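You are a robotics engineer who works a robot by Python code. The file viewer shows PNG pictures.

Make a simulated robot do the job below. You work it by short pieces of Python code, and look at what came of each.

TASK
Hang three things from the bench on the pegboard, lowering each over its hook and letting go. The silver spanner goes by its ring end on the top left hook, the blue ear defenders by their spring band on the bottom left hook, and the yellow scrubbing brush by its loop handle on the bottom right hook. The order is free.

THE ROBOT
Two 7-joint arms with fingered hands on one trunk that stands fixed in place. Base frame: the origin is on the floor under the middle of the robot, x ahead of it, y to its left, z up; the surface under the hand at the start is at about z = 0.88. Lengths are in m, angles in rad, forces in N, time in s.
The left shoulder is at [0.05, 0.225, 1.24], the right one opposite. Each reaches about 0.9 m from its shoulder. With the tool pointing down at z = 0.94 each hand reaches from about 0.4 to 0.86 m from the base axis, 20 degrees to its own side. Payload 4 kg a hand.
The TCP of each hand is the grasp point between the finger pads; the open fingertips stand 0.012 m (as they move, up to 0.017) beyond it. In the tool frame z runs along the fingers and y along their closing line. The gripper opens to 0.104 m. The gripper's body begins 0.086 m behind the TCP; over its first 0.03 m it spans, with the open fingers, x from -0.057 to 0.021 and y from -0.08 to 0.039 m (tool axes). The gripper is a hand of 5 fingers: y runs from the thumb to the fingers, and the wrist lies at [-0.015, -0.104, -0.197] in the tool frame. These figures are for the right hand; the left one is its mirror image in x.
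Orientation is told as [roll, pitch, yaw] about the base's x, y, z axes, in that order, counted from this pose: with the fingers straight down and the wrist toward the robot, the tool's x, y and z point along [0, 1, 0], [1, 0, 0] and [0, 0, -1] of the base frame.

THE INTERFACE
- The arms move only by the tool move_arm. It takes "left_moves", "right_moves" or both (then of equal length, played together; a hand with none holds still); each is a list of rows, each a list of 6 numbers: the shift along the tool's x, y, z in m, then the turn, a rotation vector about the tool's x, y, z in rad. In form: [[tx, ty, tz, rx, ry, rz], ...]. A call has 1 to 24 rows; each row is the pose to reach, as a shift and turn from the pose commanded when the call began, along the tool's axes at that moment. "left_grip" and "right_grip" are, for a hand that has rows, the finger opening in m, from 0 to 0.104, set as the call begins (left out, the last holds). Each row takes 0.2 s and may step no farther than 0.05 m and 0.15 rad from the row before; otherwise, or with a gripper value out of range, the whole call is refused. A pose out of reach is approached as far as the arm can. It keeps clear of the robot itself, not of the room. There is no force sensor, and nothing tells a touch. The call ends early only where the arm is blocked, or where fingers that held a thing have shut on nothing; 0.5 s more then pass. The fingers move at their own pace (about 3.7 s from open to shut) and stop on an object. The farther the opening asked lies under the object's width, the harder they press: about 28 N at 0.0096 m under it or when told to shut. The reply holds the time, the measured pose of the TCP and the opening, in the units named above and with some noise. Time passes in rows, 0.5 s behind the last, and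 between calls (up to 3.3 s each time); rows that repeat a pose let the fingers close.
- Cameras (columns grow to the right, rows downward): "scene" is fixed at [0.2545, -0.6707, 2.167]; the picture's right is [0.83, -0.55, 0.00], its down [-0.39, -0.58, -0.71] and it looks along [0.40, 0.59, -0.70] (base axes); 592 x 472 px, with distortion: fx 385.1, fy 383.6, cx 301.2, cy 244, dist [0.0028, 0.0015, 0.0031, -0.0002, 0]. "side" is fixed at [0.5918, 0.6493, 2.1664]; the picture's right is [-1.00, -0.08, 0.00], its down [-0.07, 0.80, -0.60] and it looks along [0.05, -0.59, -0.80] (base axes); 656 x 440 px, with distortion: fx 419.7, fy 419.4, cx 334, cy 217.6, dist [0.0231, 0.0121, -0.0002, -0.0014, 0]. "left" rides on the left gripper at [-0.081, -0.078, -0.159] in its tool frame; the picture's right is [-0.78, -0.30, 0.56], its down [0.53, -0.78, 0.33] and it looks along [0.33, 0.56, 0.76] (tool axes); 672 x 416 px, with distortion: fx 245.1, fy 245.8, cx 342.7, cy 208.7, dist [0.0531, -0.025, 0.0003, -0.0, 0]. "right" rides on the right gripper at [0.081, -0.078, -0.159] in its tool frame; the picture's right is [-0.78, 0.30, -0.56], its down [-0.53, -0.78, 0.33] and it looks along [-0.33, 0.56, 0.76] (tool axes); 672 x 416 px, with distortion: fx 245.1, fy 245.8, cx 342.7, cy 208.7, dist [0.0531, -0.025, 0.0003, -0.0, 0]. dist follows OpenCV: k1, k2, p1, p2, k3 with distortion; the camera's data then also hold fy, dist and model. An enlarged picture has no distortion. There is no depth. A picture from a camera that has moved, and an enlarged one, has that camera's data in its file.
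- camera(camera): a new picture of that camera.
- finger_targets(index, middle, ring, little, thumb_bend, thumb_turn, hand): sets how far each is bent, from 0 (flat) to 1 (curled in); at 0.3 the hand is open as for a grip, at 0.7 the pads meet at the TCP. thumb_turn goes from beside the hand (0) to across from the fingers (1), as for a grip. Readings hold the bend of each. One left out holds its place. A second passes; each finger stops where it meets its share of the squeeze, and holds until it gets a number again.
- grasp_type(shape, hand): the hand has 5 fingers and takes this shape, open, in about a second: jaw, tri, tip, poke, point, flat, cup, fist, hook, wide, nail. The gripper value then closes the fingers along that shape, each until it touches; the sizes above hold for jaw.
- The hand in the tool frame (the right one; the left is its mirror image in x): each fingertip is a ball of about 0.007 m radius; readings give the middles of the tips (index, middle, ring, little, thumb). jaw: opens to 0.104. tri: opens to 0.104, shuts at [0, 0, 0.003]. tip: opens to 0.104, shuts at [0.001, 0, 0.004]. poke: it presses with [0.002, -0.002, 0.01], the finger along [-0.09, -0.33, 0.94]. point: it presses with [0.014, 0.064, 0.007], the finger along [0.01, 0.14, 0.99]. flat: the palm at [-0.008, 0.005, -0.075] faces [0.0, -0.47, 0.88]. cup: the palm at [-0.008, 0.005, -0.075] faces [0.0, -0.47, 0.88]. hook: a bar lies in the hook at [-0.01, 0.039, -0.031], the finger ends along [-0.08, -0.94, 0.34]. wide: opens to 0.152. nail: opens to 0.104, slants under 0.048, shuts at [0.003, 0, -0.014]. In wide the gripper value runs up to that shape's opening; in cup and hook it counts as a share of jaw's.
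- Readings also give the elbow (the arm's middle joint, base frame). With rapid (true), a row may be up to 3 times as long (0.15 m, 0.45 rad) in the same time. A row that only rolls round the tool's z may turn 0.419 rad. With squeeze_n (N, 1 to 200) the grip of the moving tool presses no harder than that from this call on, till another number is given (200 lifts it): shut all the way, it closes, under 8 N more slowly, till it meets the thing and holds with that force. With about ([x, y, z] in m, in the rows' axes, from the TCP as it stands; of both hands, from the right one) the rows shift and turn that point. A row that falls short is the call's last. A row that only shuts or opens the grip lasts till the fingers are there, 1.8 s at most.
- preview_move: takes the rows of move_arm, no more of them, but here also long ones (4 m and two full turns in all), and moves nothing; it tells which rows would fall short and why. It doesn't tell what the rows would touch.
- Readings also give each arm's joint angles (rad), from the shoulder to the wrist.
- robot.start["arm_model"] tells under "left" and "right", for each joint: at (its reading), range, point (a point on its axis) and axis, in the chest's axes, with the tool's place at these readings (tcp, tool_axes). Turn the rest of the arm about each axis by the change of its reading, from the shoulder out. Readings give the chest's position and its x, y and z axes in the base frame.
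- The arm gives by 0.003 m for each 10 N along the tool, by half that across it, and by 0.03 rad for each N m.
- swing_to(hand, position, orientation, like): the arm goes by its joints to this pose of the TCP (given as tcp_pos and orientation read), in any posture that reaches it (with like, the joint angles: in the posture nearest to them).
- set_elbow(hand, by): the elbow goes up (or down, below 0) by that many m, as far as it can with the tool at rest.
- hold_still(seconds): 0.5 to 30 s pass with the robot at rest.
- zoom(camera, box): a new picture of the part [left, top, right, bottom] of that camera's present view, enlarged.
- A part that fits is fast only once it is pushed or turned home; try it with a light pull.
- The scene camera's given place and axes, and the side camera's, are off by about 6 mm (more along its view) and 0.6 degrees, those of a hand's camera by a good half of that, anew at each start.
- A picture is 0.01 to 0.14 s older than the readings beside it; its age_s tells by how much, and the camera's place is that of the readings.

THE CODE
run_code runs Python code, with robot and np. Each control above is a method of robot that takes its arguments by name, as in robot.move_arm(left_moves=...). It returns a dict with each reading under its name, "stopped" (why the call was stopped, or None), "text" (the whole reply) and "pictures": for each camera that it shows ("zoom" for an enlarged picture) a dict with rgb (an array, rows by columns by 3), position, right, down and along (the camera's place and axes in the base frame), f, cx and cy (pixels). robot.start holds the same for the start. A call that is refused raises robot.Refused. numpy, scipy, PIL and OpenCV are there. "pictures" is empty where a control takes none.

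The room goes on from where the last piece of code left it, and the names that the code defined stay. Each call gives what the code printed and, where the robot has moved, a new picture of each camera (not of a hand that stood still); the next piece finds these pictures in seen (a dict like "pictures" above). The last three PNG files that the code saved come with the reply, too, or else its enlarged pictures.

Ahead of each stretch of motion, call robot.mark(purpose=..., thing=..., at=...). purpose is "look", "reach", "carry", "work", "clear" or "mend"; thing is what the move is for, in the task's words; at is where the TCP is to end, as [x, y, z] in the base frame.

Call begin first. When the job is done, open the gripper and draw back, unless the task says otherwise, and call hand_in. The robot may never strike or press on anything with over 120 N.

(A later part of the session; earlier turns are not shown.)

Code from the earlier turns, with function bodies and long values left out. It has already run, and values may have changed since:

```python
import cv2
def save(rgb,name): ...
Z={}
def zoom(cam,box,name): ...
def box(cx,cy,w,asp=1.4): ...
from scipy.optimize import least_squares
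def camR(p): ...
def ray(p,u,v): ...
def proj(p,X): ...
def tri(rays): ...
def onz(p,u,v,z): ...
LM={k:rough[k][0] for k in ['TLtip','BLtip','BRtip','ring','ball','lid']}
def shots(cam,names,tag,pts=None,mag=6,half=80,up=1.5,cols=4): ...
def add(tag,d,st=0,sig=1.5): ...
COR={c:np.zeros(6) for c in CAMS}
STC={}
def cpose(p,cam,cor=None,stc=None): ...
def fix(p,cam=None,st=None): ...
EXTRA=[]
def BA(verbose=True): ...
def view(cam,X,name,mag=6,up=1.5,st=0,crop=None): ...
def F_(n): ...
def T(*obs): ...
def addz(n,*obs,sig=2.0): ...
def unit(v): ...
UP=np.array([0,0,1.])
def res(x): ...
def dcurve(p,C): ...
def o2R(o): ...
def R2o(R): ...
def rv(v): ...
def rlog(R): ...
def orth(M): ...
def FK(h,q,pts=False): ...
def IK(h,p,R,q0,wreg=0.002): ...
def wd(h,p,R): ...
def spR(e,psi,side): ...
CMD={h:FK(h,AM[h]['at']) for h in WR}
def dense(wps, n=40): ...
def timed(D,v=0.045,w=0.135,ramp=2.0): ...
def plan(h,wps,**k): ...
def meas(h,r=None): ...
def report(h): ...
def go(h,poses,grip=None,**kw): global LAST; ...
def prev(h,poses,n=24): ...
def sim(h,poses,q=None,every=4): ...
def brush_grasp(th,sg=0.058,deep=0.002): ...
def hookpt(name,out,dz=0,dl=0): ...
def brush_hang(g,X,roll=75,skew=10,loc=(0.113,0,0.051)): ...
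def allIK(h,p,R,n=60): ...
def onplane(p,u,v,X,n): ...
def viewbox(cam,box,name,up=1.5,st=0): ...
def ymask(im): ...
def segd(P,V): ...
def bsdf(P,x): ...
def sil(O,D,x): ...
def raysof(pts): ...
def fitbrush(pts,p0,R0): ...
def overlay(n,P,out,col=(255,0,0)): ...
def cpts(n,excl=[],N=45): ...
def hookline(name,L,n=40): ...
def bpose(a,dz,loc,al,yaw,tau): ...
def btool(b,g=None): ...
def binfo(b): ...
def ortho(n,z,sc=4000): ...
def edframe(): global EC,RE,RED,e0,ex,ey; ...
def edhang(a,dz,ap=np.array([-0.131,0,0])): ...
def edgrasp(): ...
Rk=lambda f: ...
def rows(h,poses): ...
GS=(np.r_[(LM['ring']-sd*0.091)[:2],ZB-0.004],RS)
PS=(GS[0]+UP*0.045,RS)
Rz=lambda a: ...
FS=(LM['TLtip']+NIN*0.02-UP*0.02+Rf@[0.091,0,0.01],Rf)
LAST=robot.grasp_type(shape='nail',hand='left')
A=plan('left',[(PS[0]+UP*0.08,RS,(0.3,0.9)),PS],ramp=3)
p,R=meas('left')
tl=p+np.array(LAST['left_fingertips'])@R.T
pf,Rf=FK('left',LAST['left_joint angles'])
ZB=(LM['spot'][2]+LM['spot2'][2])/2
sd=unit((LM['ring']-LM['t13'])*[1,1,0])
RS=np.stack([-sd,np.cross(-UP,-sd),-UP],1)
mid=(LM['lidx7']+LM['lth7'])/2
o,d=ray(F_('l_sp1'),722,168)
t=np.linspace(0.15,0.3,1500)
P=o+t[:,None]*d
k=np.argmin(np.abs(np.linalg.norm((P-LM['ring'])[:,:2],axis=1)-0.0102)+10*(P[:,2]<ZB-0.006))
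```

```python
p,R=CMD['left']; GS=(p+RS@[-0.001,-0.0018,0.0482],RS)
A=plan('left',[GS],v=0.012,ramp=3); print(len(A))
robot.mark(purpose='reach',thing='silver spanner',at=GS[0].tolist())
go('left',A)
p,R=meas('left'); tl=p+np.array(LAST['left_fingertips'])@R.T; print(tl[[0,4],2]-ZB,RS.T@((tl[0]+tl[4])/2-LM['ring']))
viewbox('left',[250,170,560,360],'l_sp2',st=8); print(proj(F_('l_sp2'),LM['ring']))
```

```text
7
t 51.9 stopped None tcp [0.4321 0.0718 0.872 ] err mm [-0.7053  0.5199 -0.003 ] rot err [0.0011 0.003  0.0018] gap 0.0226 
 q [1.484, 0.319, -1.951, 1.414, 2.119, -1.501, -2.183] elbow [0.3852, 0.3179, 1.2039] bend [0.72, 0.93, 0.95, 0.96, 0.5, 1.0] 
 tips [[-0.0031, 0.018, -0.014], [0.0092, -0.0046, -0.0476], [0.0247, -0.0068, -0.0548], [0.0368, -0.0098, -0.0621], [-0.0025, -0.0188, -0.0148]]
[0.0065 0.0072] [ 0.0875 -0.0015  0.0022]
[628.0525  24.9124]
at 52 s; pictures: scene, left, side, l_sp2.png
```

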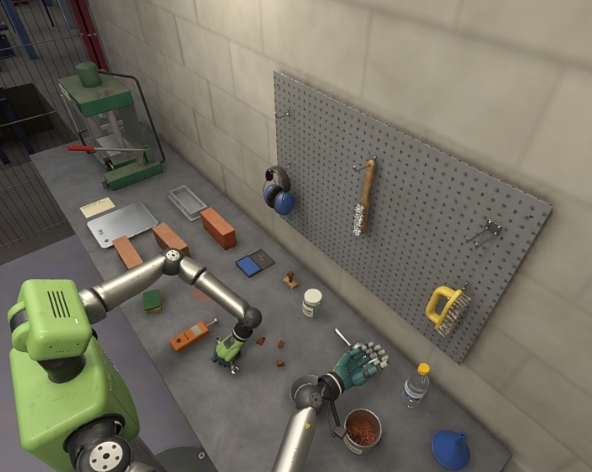

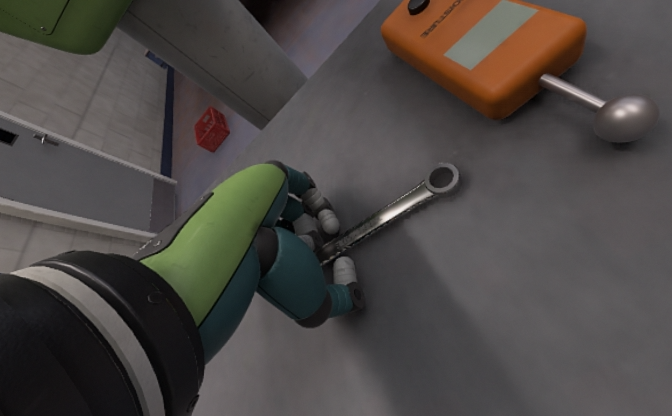

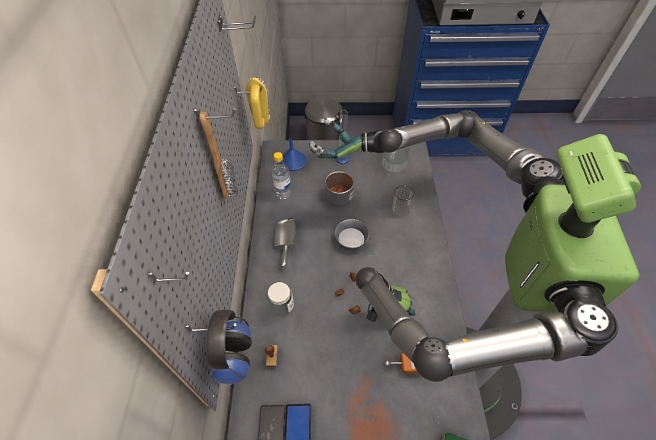

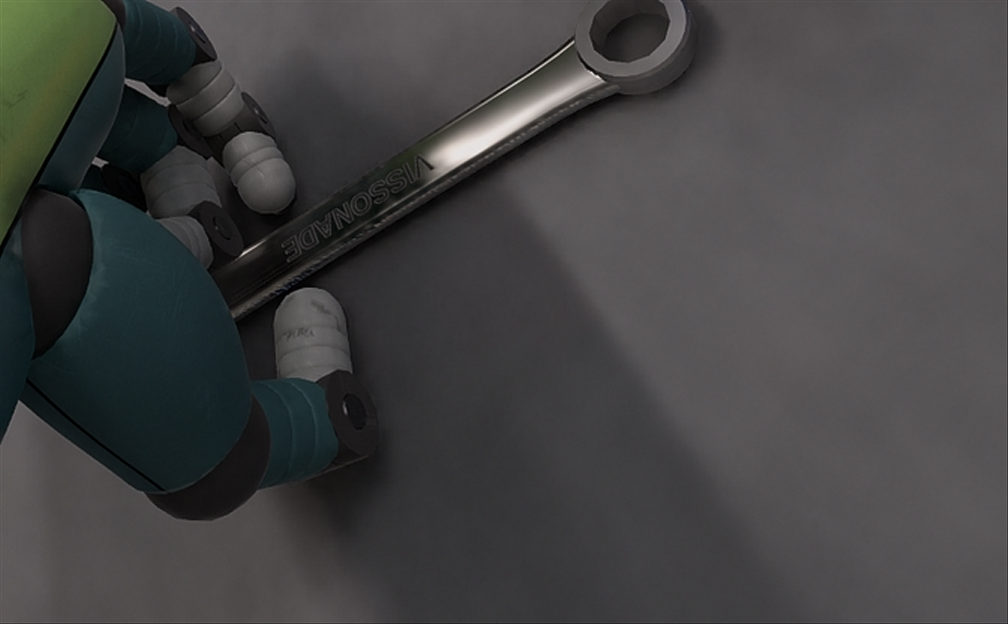

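```python
addz('ring',('l_sp2',629,25),sig=2)
p,R=CMD['left']; GS=(p+RS@[0,0.0012,0.0025],RS)
go('left',[GS])
go('left',[GS],grip=0.0,squeeze_n=8)
p,R=meas('left'); tl=p+np.array(LAST['left_fingertips'])@R.T; print(tl[[0,4],2]-ZB,RS.T@((tl[0]+tl[4])/2-LM['ring']))
viewbox('left',[270,145,520,300],'l_sp3',st=9); print(proj(F_('l_sp3'),LM['ring']))
view('scene',PS[0]-UP*0.01,'c_sp3');
```

```text
t 52.6 stopped None tcp [0.4313 0.0704 0.8727] err mm [-0.3055 -0.9023  3.197 ] rot err [0.001  0.002  0.0018] gap 0.0222 
 q [1.482, 0.319, -1.95, 1.415, 2.115, -1.499, -2.182] elbow [0.3852, 0.3179, 1.2039] bend [0.72, 0.93, 0.95, 0.96, 0.5, 1.0] 
 tips [[-0.0026, 0.017, -0.0136], [0.0092, -0.0046, -0.0476], [0.0247, -0.0068, -0.0548], [0.0368, -0.0098, -0.0621], [-0.0025, -0.0188, -0.0148]]
t 54.1 stopped None tcp [0.4302 0.0715 0.8727] err mm [-1.4055  0.1977  3.197 ] rot err [0.0011 0.005  0.0018] gap 0.0112 
 q [1.482, 0.319, -1.95, 1.417, 2.117, -1.501, -2.18] elbow [0.3846, 0.3168, 1.2021] bend [0.74, 0.96, 0.98, 0.99, 0.5, 1.0] 
 tips [[-0.0035, 0.011, -0.0152], [0.009, -0.0041, -0.0521], [0.0249, -0.0067, -0.0607], [0.0357, -0.0077, -0.0658], [-0.0017, -0.0136, -0.0156]]
[0.0084 0.0087] [ 0.0881 -0.0005  0.0005]
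[691.5158 121.2218]
at 54 s; pictures: scene, left, side, l_sp3.png, c_sp3.png
```

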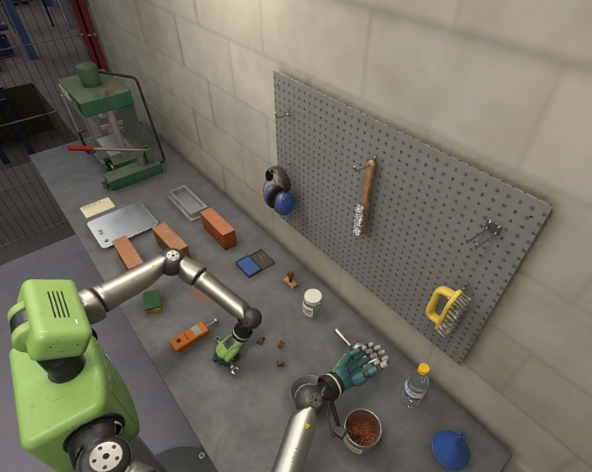

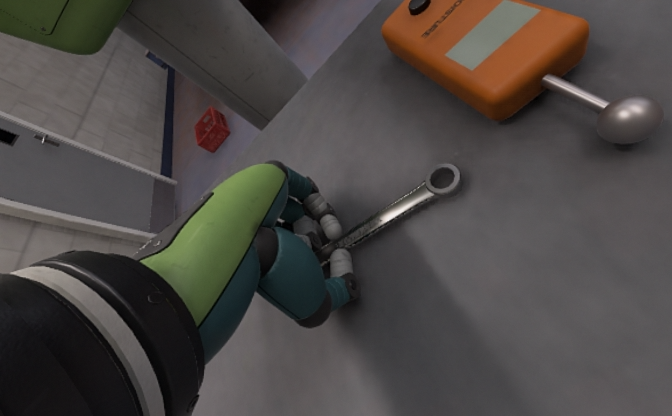

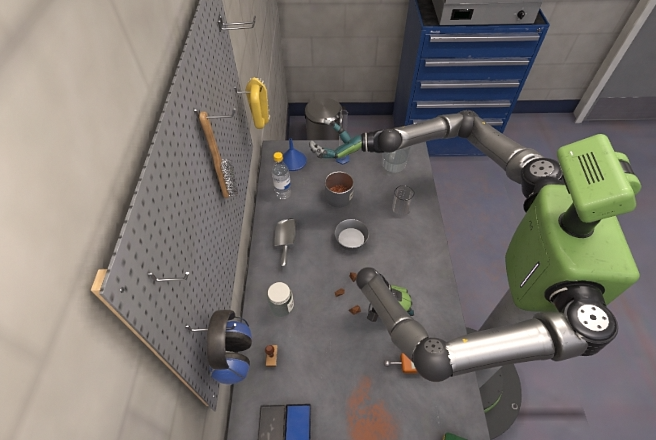

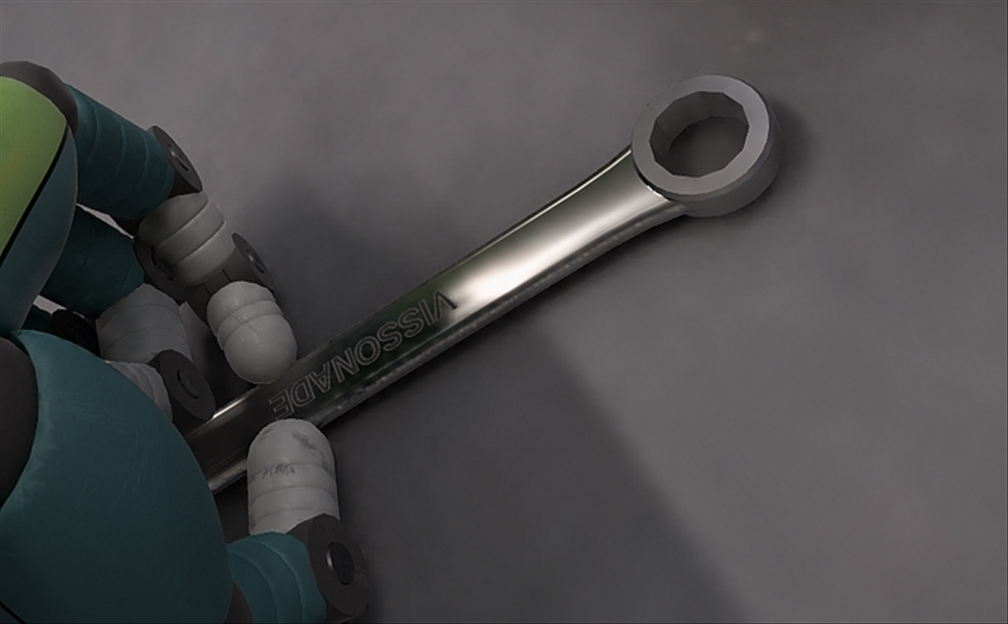

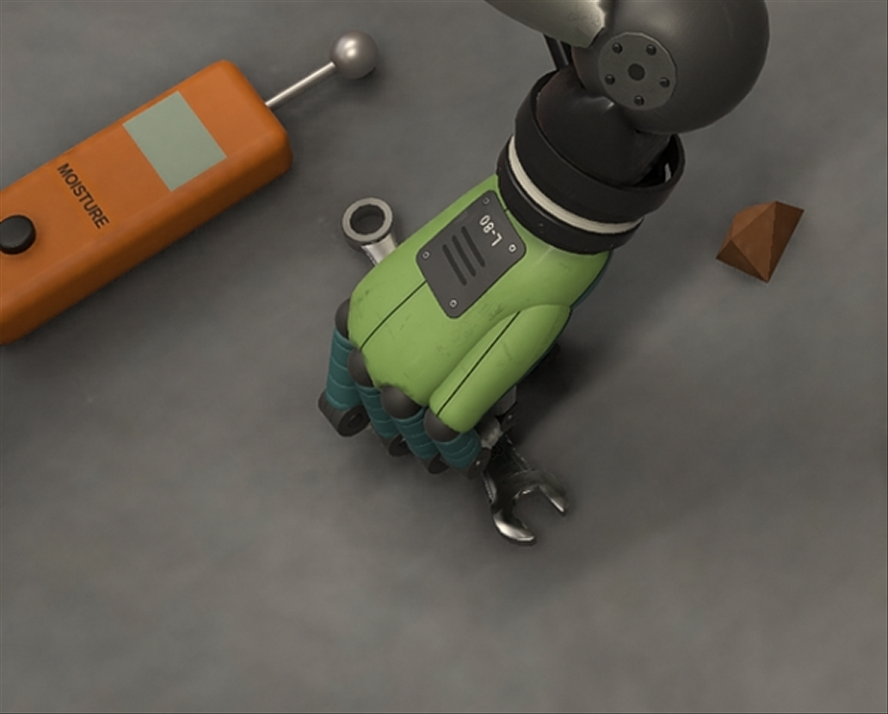

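```python
robot.mark(purpose='carry',thing='silver spanner',at=FS[0].tolist())
A=[(GS[0]+UP*d,RS) for d in(0.004,0.011,0.019,0.027,0.035,0.04)]
go('left',A)
viewbox('left',[270,145,520,300],'l_sp4',st=10);view('scene',PS[0]-UP*0.01,'c_sp4');
```

```text
t 55.6 stopped None tcp [0.4333 0.0712 0.91  ] err mm [ 1.6945 -0.1023  0.497 ] rot err [-0.001   0.002   0.0019] gap 0.0079 
 q [1.543, 0.342, -1.925, 1.464, 2.154, -1.539, -2.15] elbow [0.3865, 0.3252, 1.2231] bend [0.75, 1.0, 1.0, 1.0, 0.5, 1.0] 
 tips [[-0.0041, 0.0101, -0.0137], [0.0087, -0.0039, -0.0564], [0.025, -0.0051, -0.0639], [0.0374, -0.006, -0.069], [-0.0029, -0.0129, -0.0152]]
at 56 s; pictures: scene, left, side, l_sp4.png, c_sp4.png
```

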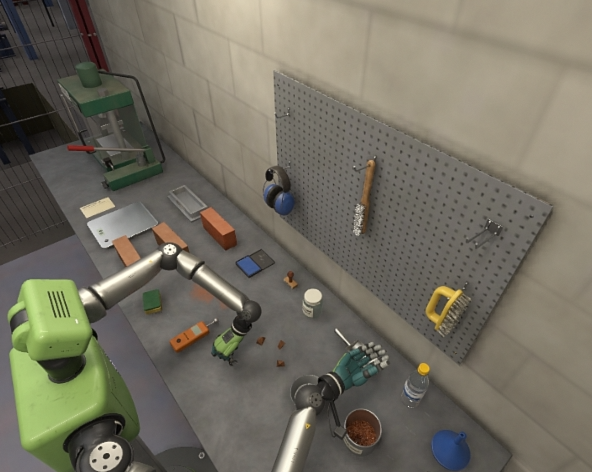

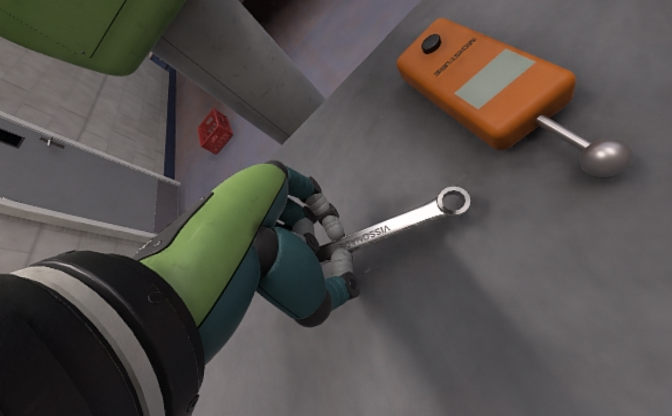

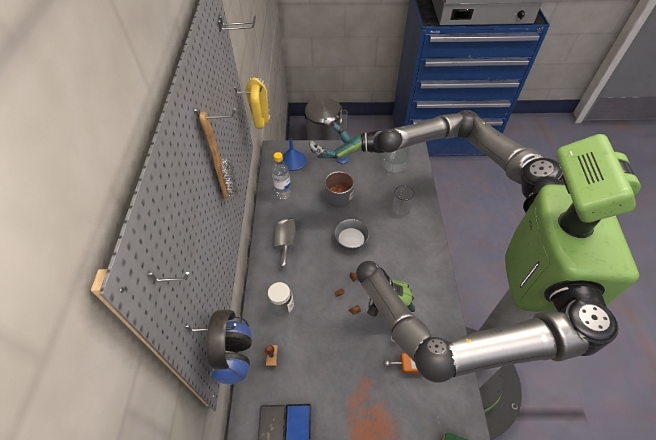

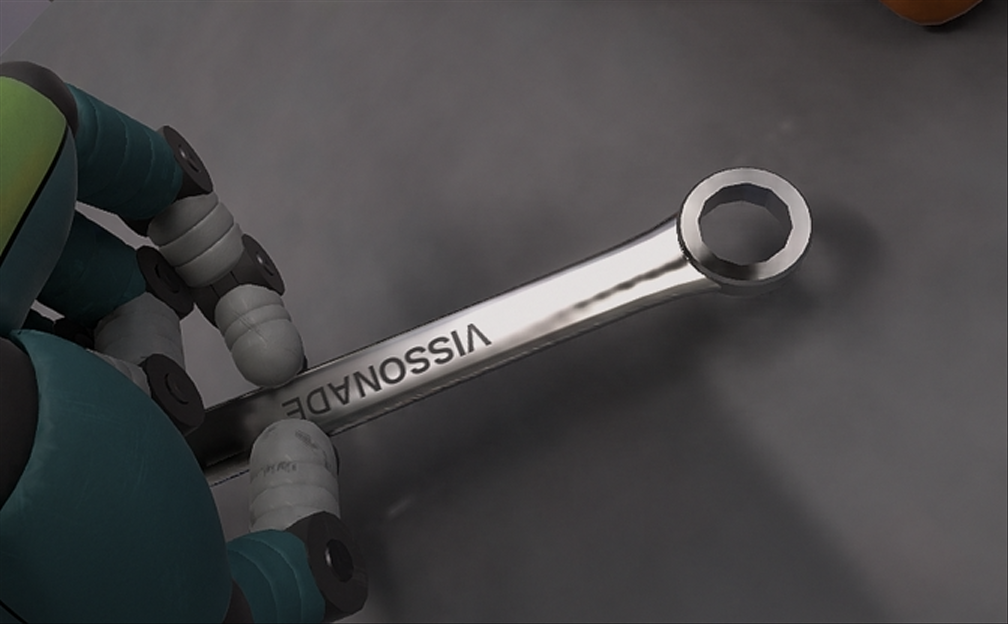

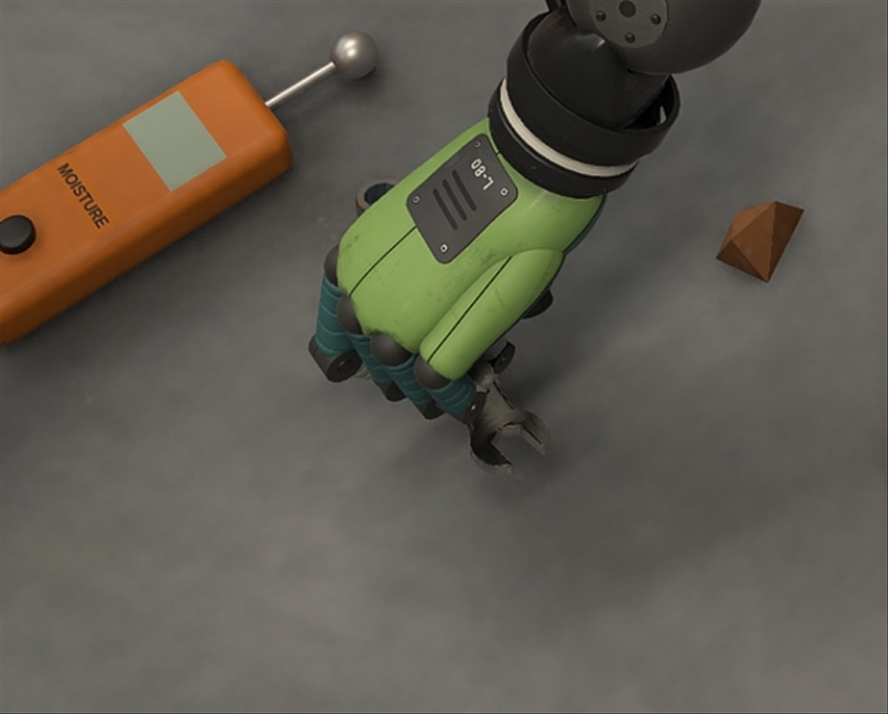

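```python
addz('ring',('l_sp3',699,134),sig=6)
BA(False); ZB=(LM['spot'][2]+LM['spot2'][2])/2
sd=unit((LM['ring']-LM['t13'])*[1,1,0]); RS0=np.stack([-sd,np.cross(-UP,-sd),-UP],1); S0=LM['ring'].copy()
zt=LM['t13'][2]+0.0003
SM={'ring':np.zeros(3),'jawA':RS0.T@(LM['jawA']-S0),'jawB':RS0.T@(LM['jawB']-S0),'t13':RS0.T@(LM['t13']-S0)}
for n,uv in {'Vapex':(932,255),'Vout':(962,272),'Etop':(729,413),'Ebot':(717,380)}.items(): SM[n]=RS0.T@(onz(F_('l_tips'),*uv,zt)-S0)
print(SM)
def fitsp(pts,circ,p0,R0,edges={},prior=None):
    def un(x): return p0+x[:3],rv(x[3:])@R0
    FF={n:F_(n) for n in set(list(pts)+list(circ)+list(edges))}
    def f(x):
        p,R=un(x); r=[]
        for n,d in pts.items():
            for k,uv in d.items(): r+=list((proj(FF[n],p+R@SM[k])-uv[:2])/(uv[2] if len(uv)>2 else 2))
        for n,d in circ.items():
            for rad,L in d.items():
                for u,v in L: r.append((np.linalg.norm(onplane(FF[n],u,v,p,R[:,2])-p)-rad)/0.0002)
        if prior: r+=list(prior(p,R))
        return np.array(r)
    s=least_squares(f,np.zeros(6),x_scale=[.001]*3+[.02]*3); print('rms',np.std(s.fun).round(2),'sd',np.sqrt(np.diag(np.linalg.inv(s.jac.T@s.jac)))); return un(s.x)
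sp,sR=fitsp({'l_sp4':dict(ring=(745,224),Vapex=(471,324),Vout=(492,343),Etop=(289,420),Ebot=(282,403)),'c_sp4':dict(ring=(381,196),jawA=(543,449,3),jawB=(510,470,3))},
 {'l_sp4':{0.0074:[(747,183),(772,190),(787,206),(792,227),(784,248),(766,261),(742,265),(718,257),(702,240),(698,221),(706,201),(724,187)]}},S0,RS0)
p,R=meas('left'); print('ring height',sp[2]-ZB,'in tool',R.T@(sp-p),np.degrees(rlog(R.T@sR)))
print('tips in spanner',(p+np.array(LAST['left_fingertips'])@R.T-sp)@sR)
print('mid DIP',sR.T@(onplane(F_('l_sp4'),178,382,p+R[:,0]*0.001,R[:,0])-sp))
viewbox('left',[300,220,380,280],'l_sp4b',st=10)
```

```text
rms 0.5704290892440272 worst [('lthumb6', 'scene', 0, np.float64(1.9)), ('jawB', 'left', 0, np.float64(1.6)), ('ring', 'left', 9, np.float64(1.4)), ('cap', 'right', 0, np.float64(1.3))]
{'ring': array([0., 0., 0.]), 'jawA': array([ 0.1586, -0.0121,  0.0037]), 'jawB': array([0.1626, 0.002 , 0.0042]), 't13': array([ 0.1194, -0.    ,  0.0032]), 'Vapex': array([0.05  , 0.0028, 0.0029]), 'Vout': array([ 0.0473, -0.0017,  0.0029]), 'Etop': array([ 0.088 , -0.003 ,  0.0029]), 'Ebot': array([0.0879, 0.0025, 0.0029])}
rms 1.04 sd [0.0003 0.0001 0.0006 0.007  0.0413 0.0041]
ring height 0.022672880588574085 in tool [-0.0909 -0.0066  0.0078] [-9.3999 12.7145  4.9893]
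tips in spanner [[ 0.0903  0.0106  0.0005]
 [ 0.1115  0.002  -0.0403]
 [ 0.1289  0.0003 -0.0442]
 [ 0.1421 -0.0011 -0.0467]
 [ 0.0903 -0.0119 -0.0046]]
mid DIP [ 0.0994  0.006  -0.0192]
at 56 s; pictures: l_sp4b.png
```

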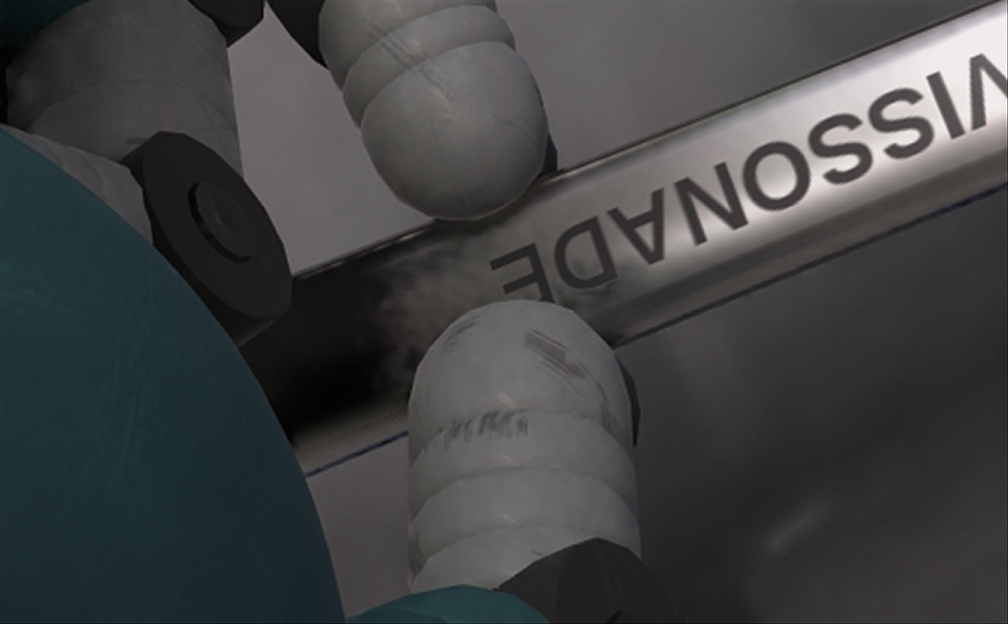

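```python
viewbox('left',[270,145,520,300],'l_sp5',st=10)
a=cv2.cvtColor(Z['l_sp4']['rgb'],cv2.COLOR_RGB2GRAY).astype(np.float32);b=cv2.cvtColor(Z['l_sp5']['rgb'],cv2.COLOR_RGB2GRAY).astype(np.float32)
print(cv2.phaseCorrelate(a[150:310,660:830],b[150:310,660:830]))
```

```text
((0.004324768672276491, 0.0072719600302377785), 1.0069520213868883)
at 56 s; pictures: l_sp5.png
```

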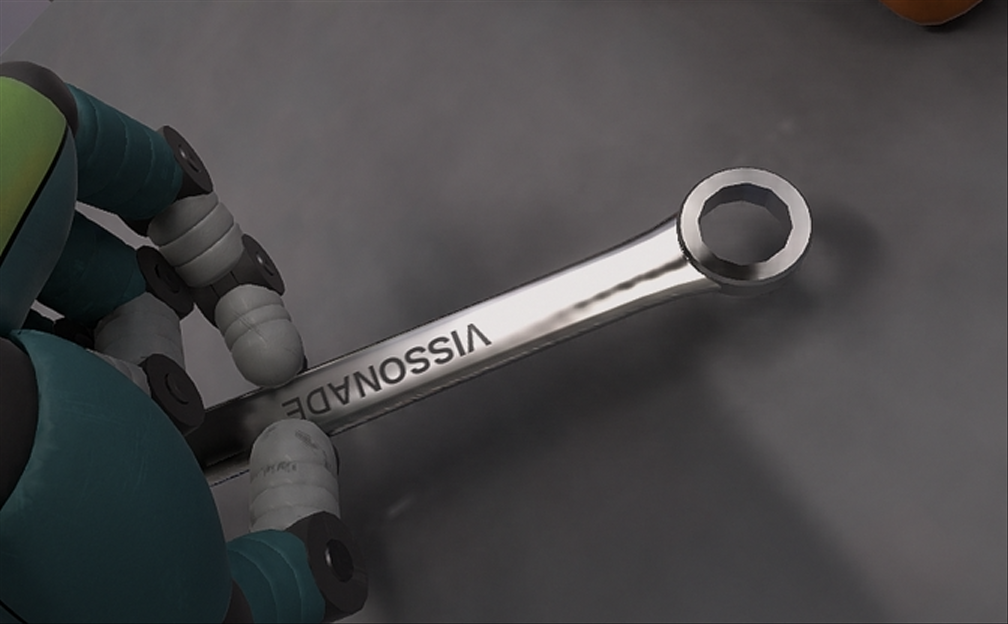

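```python
Rz=lambda a: rv(UP*np.radians(a))@RS
M1=(np.array([0.47,0.105,1.04]),Rz(62))
A=plan('left',[(CMD['left'][0]+UP*0.05,Rz(12)),M1],v=0.018,w=0.13,ramp=3)
t=robot.preview_move(left_moves=rows('left',A))['text']; print(len(A),t)
if 'every row' in t:
    go('left',A)
    viewbox('left',[270,145,520,300],'l_sp6',st=11);view('scene',M1[0],'c_sp6');view('side',M1[0],'s_sp6')
```

```text
12 every row is in reach
left fingertips at the last pose, as now bent (base frame): [[0.462, 0.098, 1.054], [0.479, 0.103, 1.097], [0.494, 0.097, 1.104], [0.505, 0.092, 1.109], [0.475, 0.117, 1.055]]
t 58.4 stopped None tcp [0.4695 0.1049 1.0401] err mm [-0.5 -0.1  0.1] rot err [ 0.0006  0.0031 -0.0041] gap 0.0067 
 q [1.775, 0.705, -1.864, 1.67, 2.351, -1.187, -1.335] elbow [0.3235, 0.4369, 1.2916] bend [0.75, 1.0, 1.0, 1.0, 0.5, 1.0] 
 tips [[-0.0028, 0.0096, -0.014], [0.0097, -0.0027, -0.0582], [0.0254, -0.0041, -0.0644], [0.0368, -0.0064, -0.0703], [-0.0017, -0.0133, -0.0146]]
at 58 s; pictures: scene, left, side, l_sp6.png, c_sp6.png, s_sp6.png
```

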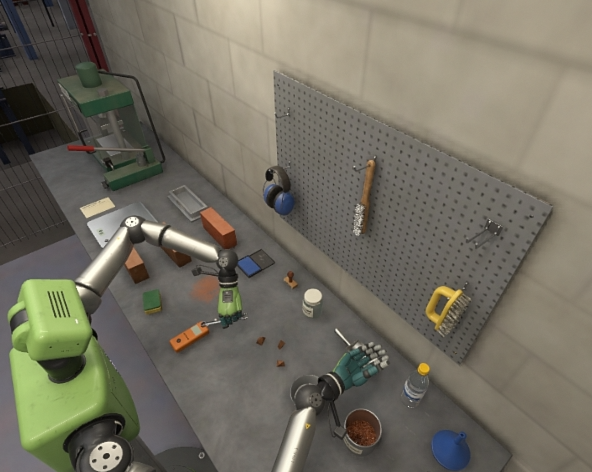

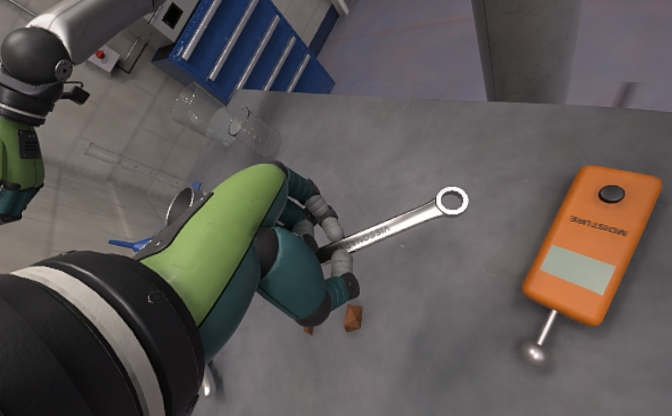

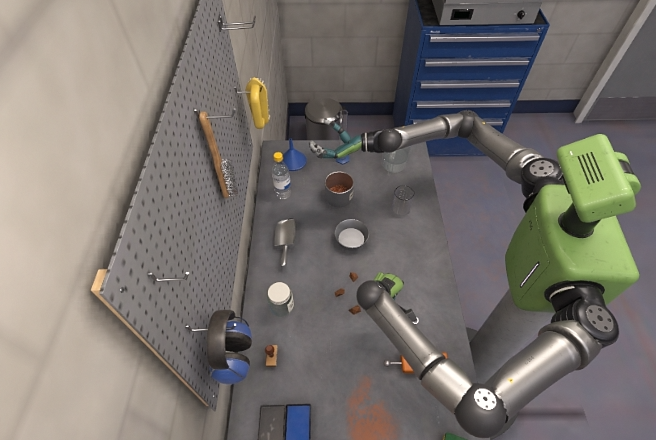

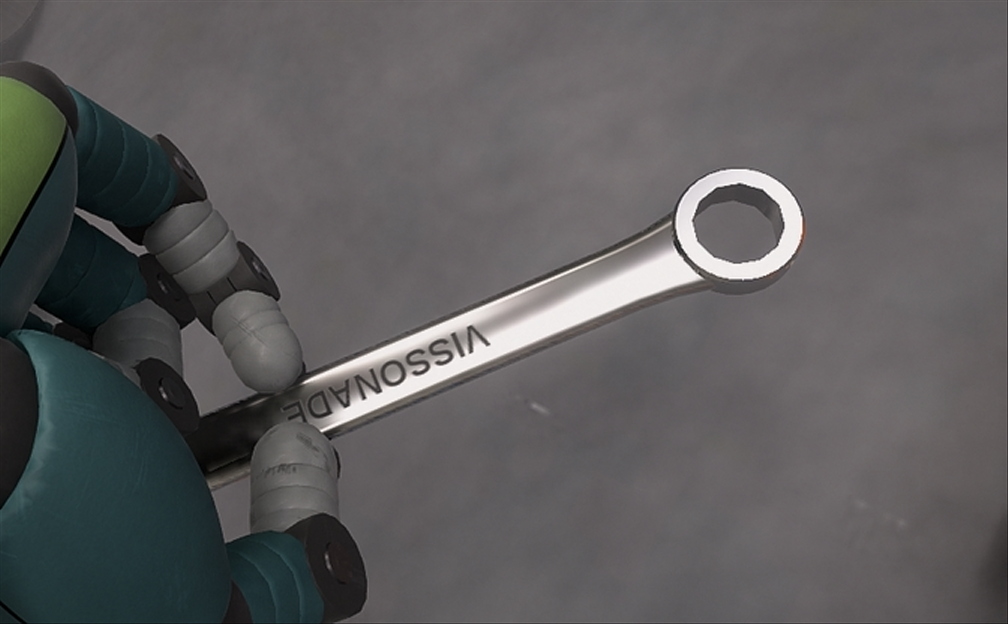

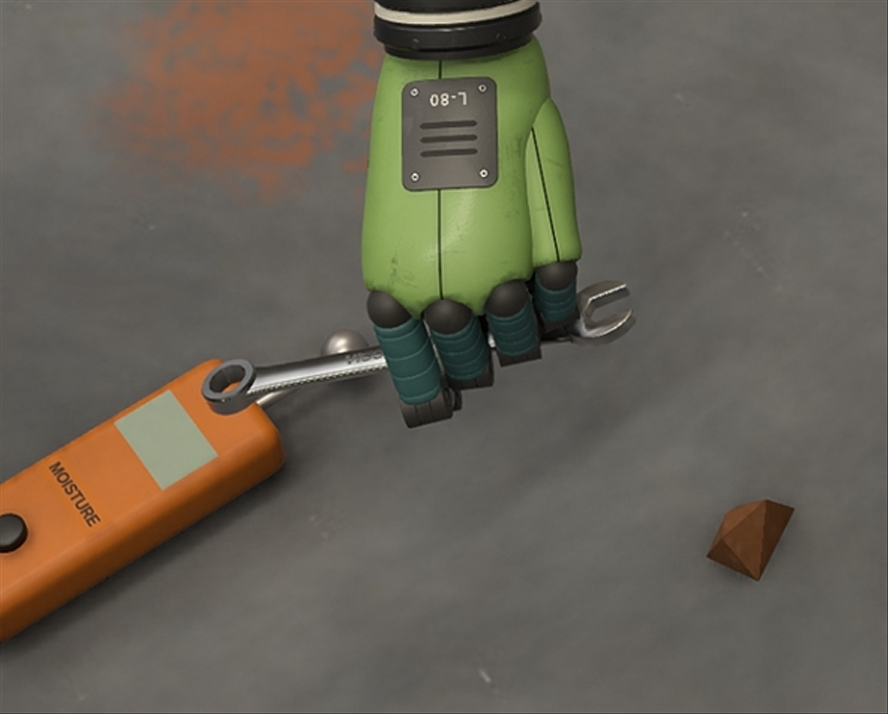

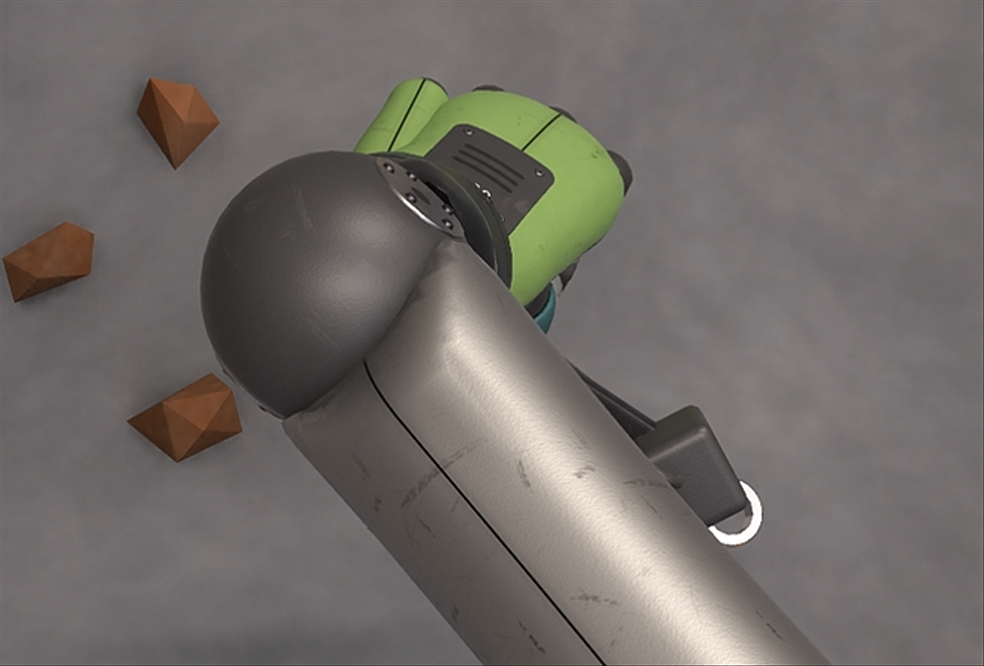

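```python
p,R=meas('left'); 
sp,sR=fitsp({'l_sp6':dict(ring=(738,224),Vapex=(469,325),Vout=(491,344),Etop=(291,424,4),Ebot=(282,407,4)),'c_sp6':dict(ring=(229,379),jawA=(627,285,3),jawB=(633,311,3))},
 {'l_sp6':{0.0074:[(738,183),(762,189),(778,203),(784,225),(777,247),(760,260),(736,264),(713,257),(697,241),(692,220),(699,201),(716,188)]},'s_sp6':{0.0102:[(762,515),(752,537),(735,545),(715,539),(752,490)]},'c_sp6':{0.0102:[(202,388),(215,369),(240,359),(255,372),(243,391),(218,400)]}},p+R@[-0.091,-0.007,0.008],R@rv([0,0.2,0.08]))
print('in tool',R.T@(sp-p),np.degrees(rlog(R.T@sR))); print('tips in spanner',(p+np.array(LAST['left_fingertips'])[[0,4]]@R.T-sp)@sR)
gs=(sR.T@(p-sp)-[0,0,0.0045],sR.T@R)
LFT=unit((LM['scrTL']-LM['scrTR'])*[1,1,0]); NIN=np.cross(LFT,UP);BOARD=np.stack([NIN,LFT,UP],1)
def stool(a,dz,e,psi,dl=0):
    Rs=spR(e,psi,-1); return LM['TLtip']+NIN*a+UP*dz+LFT*dl+Rs@gs[0],Rs@gs[1]
for a,dz,e in[(0,0,60),(0,0,52),(0,0,45),(0.009,-0.016,33),(0.018,-0.02,15),(0.018,-0.022,5)]:
    print(e,[(ps,round(float(wd('left',*stool(a,dz,e,ps))),3)) for ps in(-50,-40,-30,-20,-10,0)])
X=LM['TLtip']+NIN*0.02-UP*0.01
view('scene',X,'c_TL',crop=200,up=4);view('side',X,'s_TL',crop=300,up=3);
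```

```text
rms 1.51 sd [0.0001 0.0001 0.0001 0.0089 0.0077 0.004 ]
in tool [-0.0865 -0.0067  0.01  ] [-9.5385 14.587   3.0951]
tips in spanner [[ 0.0875  0.0136  0.0005]
 [ 0.088  -0.0089 -0.0037]]
60 [(-50, 0.739), (-40, 0.726), (-30, 0.718), (-20, 0.716), (-10, 0.721), (0, 0.731)]
52 [(-50, 0.711), (-40, 0.697), (-30, 0.69), (-20, 0.688), (-10, 0.692), (0, 0.703)]
45 [(-50, 0.689), (-40, 0.676), (-30, 0.668), (-20, 0.666), (-10, 0.671), (0, 0.681)]
33 [(-50, 0.66), (-40, 0.647), (-30, 0.64), (-20, 0.638), (-10, 0.642), (0, 0.651)]
15 [(-50, 0.649), (-40, 0.639), (-30, 0.633), (-20, 0.631), (-10, 0.633), (0, 0.64)]
5 [(-50, 0.653), (-40, 0.645), (-30, 0.64), (-20, 0.638), (-10, 0.639), (0, 0.644)]
at 58 s; pictures: c_TL.png, s_TL.png
```

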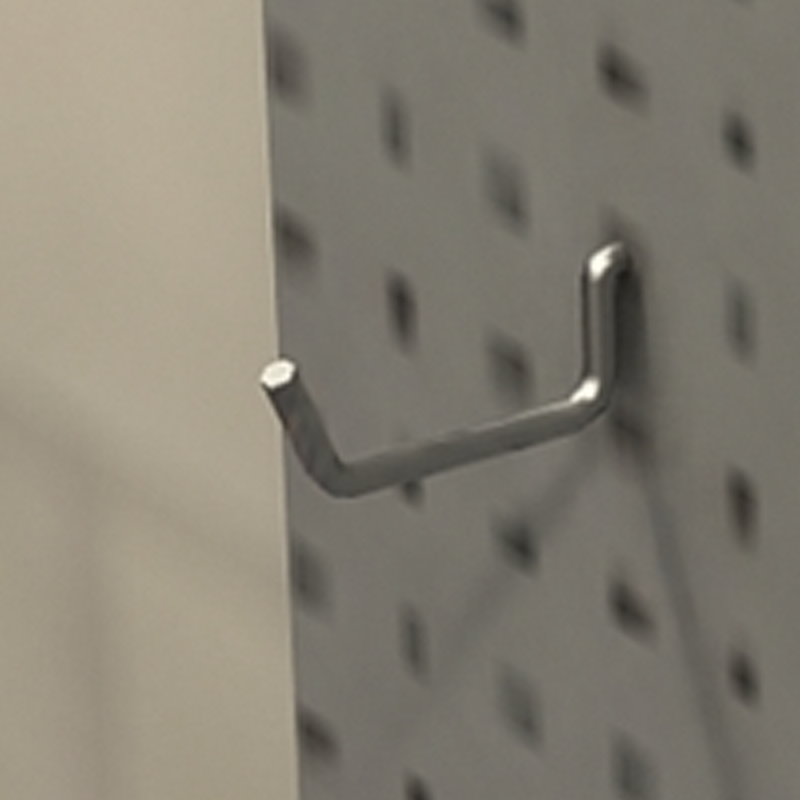

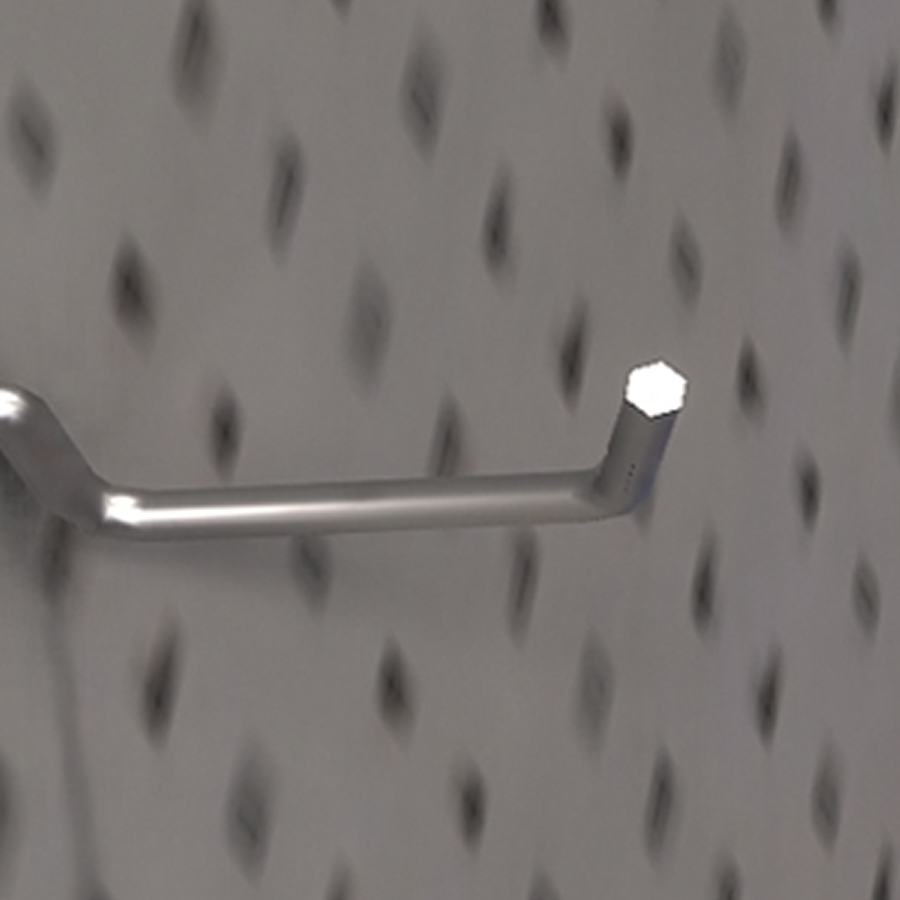

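```python
HP=np.array([BOARD.T@(onplane(F_('c_TL'),u,v,LM['TLtip'],LFT)-LM['TLtip']) for u,v in[(279,374),(302,424),(322,465),(342,481),(400,467),(500,438),(580,414)]]); print(HP)
print([BOARD.T@(onplane(F_('s_TL'),u,v,LM['TLtip'],LFT)-LM['TLtip']) for u,v in[(656,388),(630,470),(596,494),(400,503),(130,515)]])
HTL=hookline('TL',0.053); SPP=np.array([[x,y,0] for x in np.linspace(-0.01,0.16,18) for y in(-0.01,0.01)]); SPT=(SPP-gs[0])@gs[1]
T0=stool(-0.015,0.021,42,-28)
w=rlog(T0[1]@CMD['left'][1].T); ang=np.linalg.norm(w)
if w[2]<0: w=w/ang*(ang-2*np.pi)
print(np.degrees(np.linalg.norm(w)),unit(w)); R0=CMD['left'][1]; p0=CMD['left'][0]; pc=T0[0]-NIN*0.2-LFT*0.06-UP*0.03
D=[((1-f)**2*p0+2*f*(1-f)*pc+f*f*T0[0],rv(w*f)@R0) for f in np.linspace(0,1,200)]
A=timed(D,v=0.048,w=0.148,ramp=2.6); print(len(A))
print([round(float(np.linalg.norm((p+SPT@R.T)[:,None]-HTL,axis=2).min()),3) for p,R in A]); print([round(float(np.linalg.norm(b[0]-a[0])),3) for a,b in zip([CMD['left']]+A,A)])
sim('left',A); prev('left',A+[stool(0,0,42,-25),stool(0.018,-0.022,5,0)])
```

```text
[[ 0.0002  0.      0.0002]
 [ 0.0035  0.     -0.0079]
 [ 0.0065  0.     -0.0145]
 [ 0.0097  0.     -0.0178]
 [ 0.0194  0.     -0.0188]
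 [ 0.0364  0.     -0.0199]
 [ 0.0502  0.     -0.0206]]
[array([0.0001, 0.    , 0.0003]), array([ 0.0061,  0.    , -0.0137]), array([ 0.0101,  0.    , -0.0178]), array([ 0.0271, -0.    , -0.0189]), array([ 0.0505, -0.    , -0.0203])]
182.55960388099555 [-0.4737  0.113   0.8734]
24
[0.649, 0.616, 0.568, 0.521, 0.478, 0.437, 0.398, 0.362, 0.331, 0.304, 0.28, 0.261, 0.245, 0.232, 0.22, 0.203, 0.18, 0.153, 0.123, 0.093, 0.065, 0.041, 0.031, 0.027]
[0.015, 0.031, 0.046, 0.045, 0.044, 0.042, 0.04, 0.038, 0.036, 0.035, 0.033, 0.031, 0.03, 0.028, 0.027, 0.025, 0.024, 0.023, 0.022, 0.021, 0.02, 0.019, 0.013, 0.006]
0 [ 1.79  0.74 -1.85  1.67  2.37 -1.18 -1.32] e 0.0 wd 0.485 elbow [0.32 0.45 1.29]
4 [ 1.95  0.97 -1.75  1.6   2.56 -1.18 -1.07] e 0.0 wd 0.503 elbow [0.25 0.5  1.32]
8 [ 2.12  1.08 -1.73  1.47  2.59 -1.03 -0.68] e 0.0 wd 0.531 elbow [0.21 0.52 1.33]
12 [ 2.34  1.07 -1.86  1.39  2.38 -0.76 -0.11] e 0.0 wd 0.549 elbow [0.19 0.52 1.36]
16 [ 2.61  0.89 -2.23  1.29  1.98 -0.54  0.74] e 0.0 wd 0.568 elbow [0.18 0.49 1.43]
20 [ 2.63  0.54 -2.52  0.99  1.76 -0.64  1.54] e 0.0 wd 0.618 elbow [0.21 0.39 1.5 ]
23 [ 2.47  0.35 -2.53  0.63  1.82 -0.84  1.66] e 0.0 wd 0.659 elbow [0.27 0.34 1.49]
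26 rows; every row is in reach
left fingertips at the last pose, as now bent (base frame): [[0.842, 0.37, 1.493], [0.8, 0.359, 1.475], [0.796, 0.358, 1.458], [0.793, 0.355, 1.445], [0.841, 0.347, 1.493]]
at 58 s; pictures: scene, side
```

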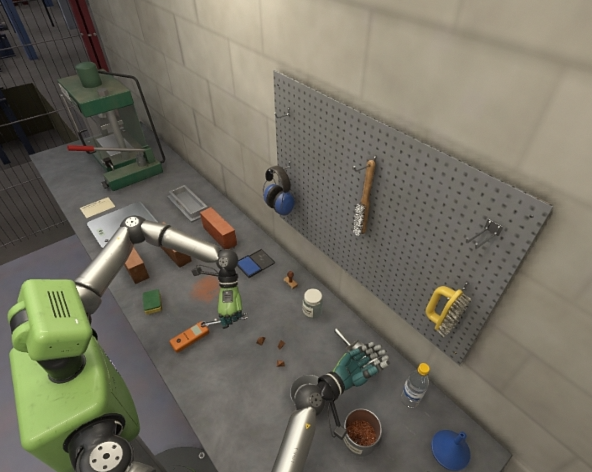

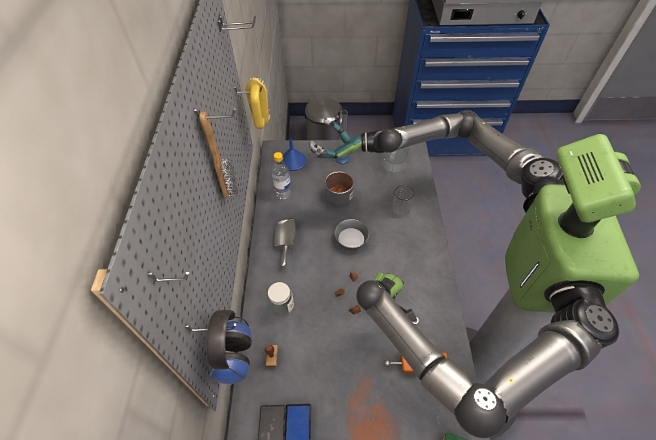

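```python
robot.mark(purpose='carry',thing='silver spanner',at=stool(0.018,-0.022,5,0)[0].tolist())
go('left',A)
viewbox('left',[290,145,540,300],'l_sp7',st=12);X=LM['TLtip']-NIN*0.04
view('scene',X,'c_sp7');view('side',X+NIN*0.02,'s_sp7');
```

```text
t 63.8 stopped None tcp [0.7747 0.3921 1.5623] err mm [0.7984 0.3039 0.9145] rot err [0.0012 0.0028 0.0035] gap 0.0074 
 q [2.372, 0.424, -2.119, 0.611, 1.445, -0.969, 1.66] elbow [0.2846, 0.352, 1.4667] bend [0.74, 1.0, 1.0, 1.0, 0.5, 1.0] 
 tips [[-0.0042, 0.0108, -0.0128], [0.0085, -0.0013, -0.0585], [0.0261, -0.0045, -0.0641], [0.0366, -0.0058, -0.0709], [-0.0041, -0.0131, -0.0151]]
at 64 s; pictures: scene, left, side, l_sp7.png, c_sp7.png, s_sp7.png
```

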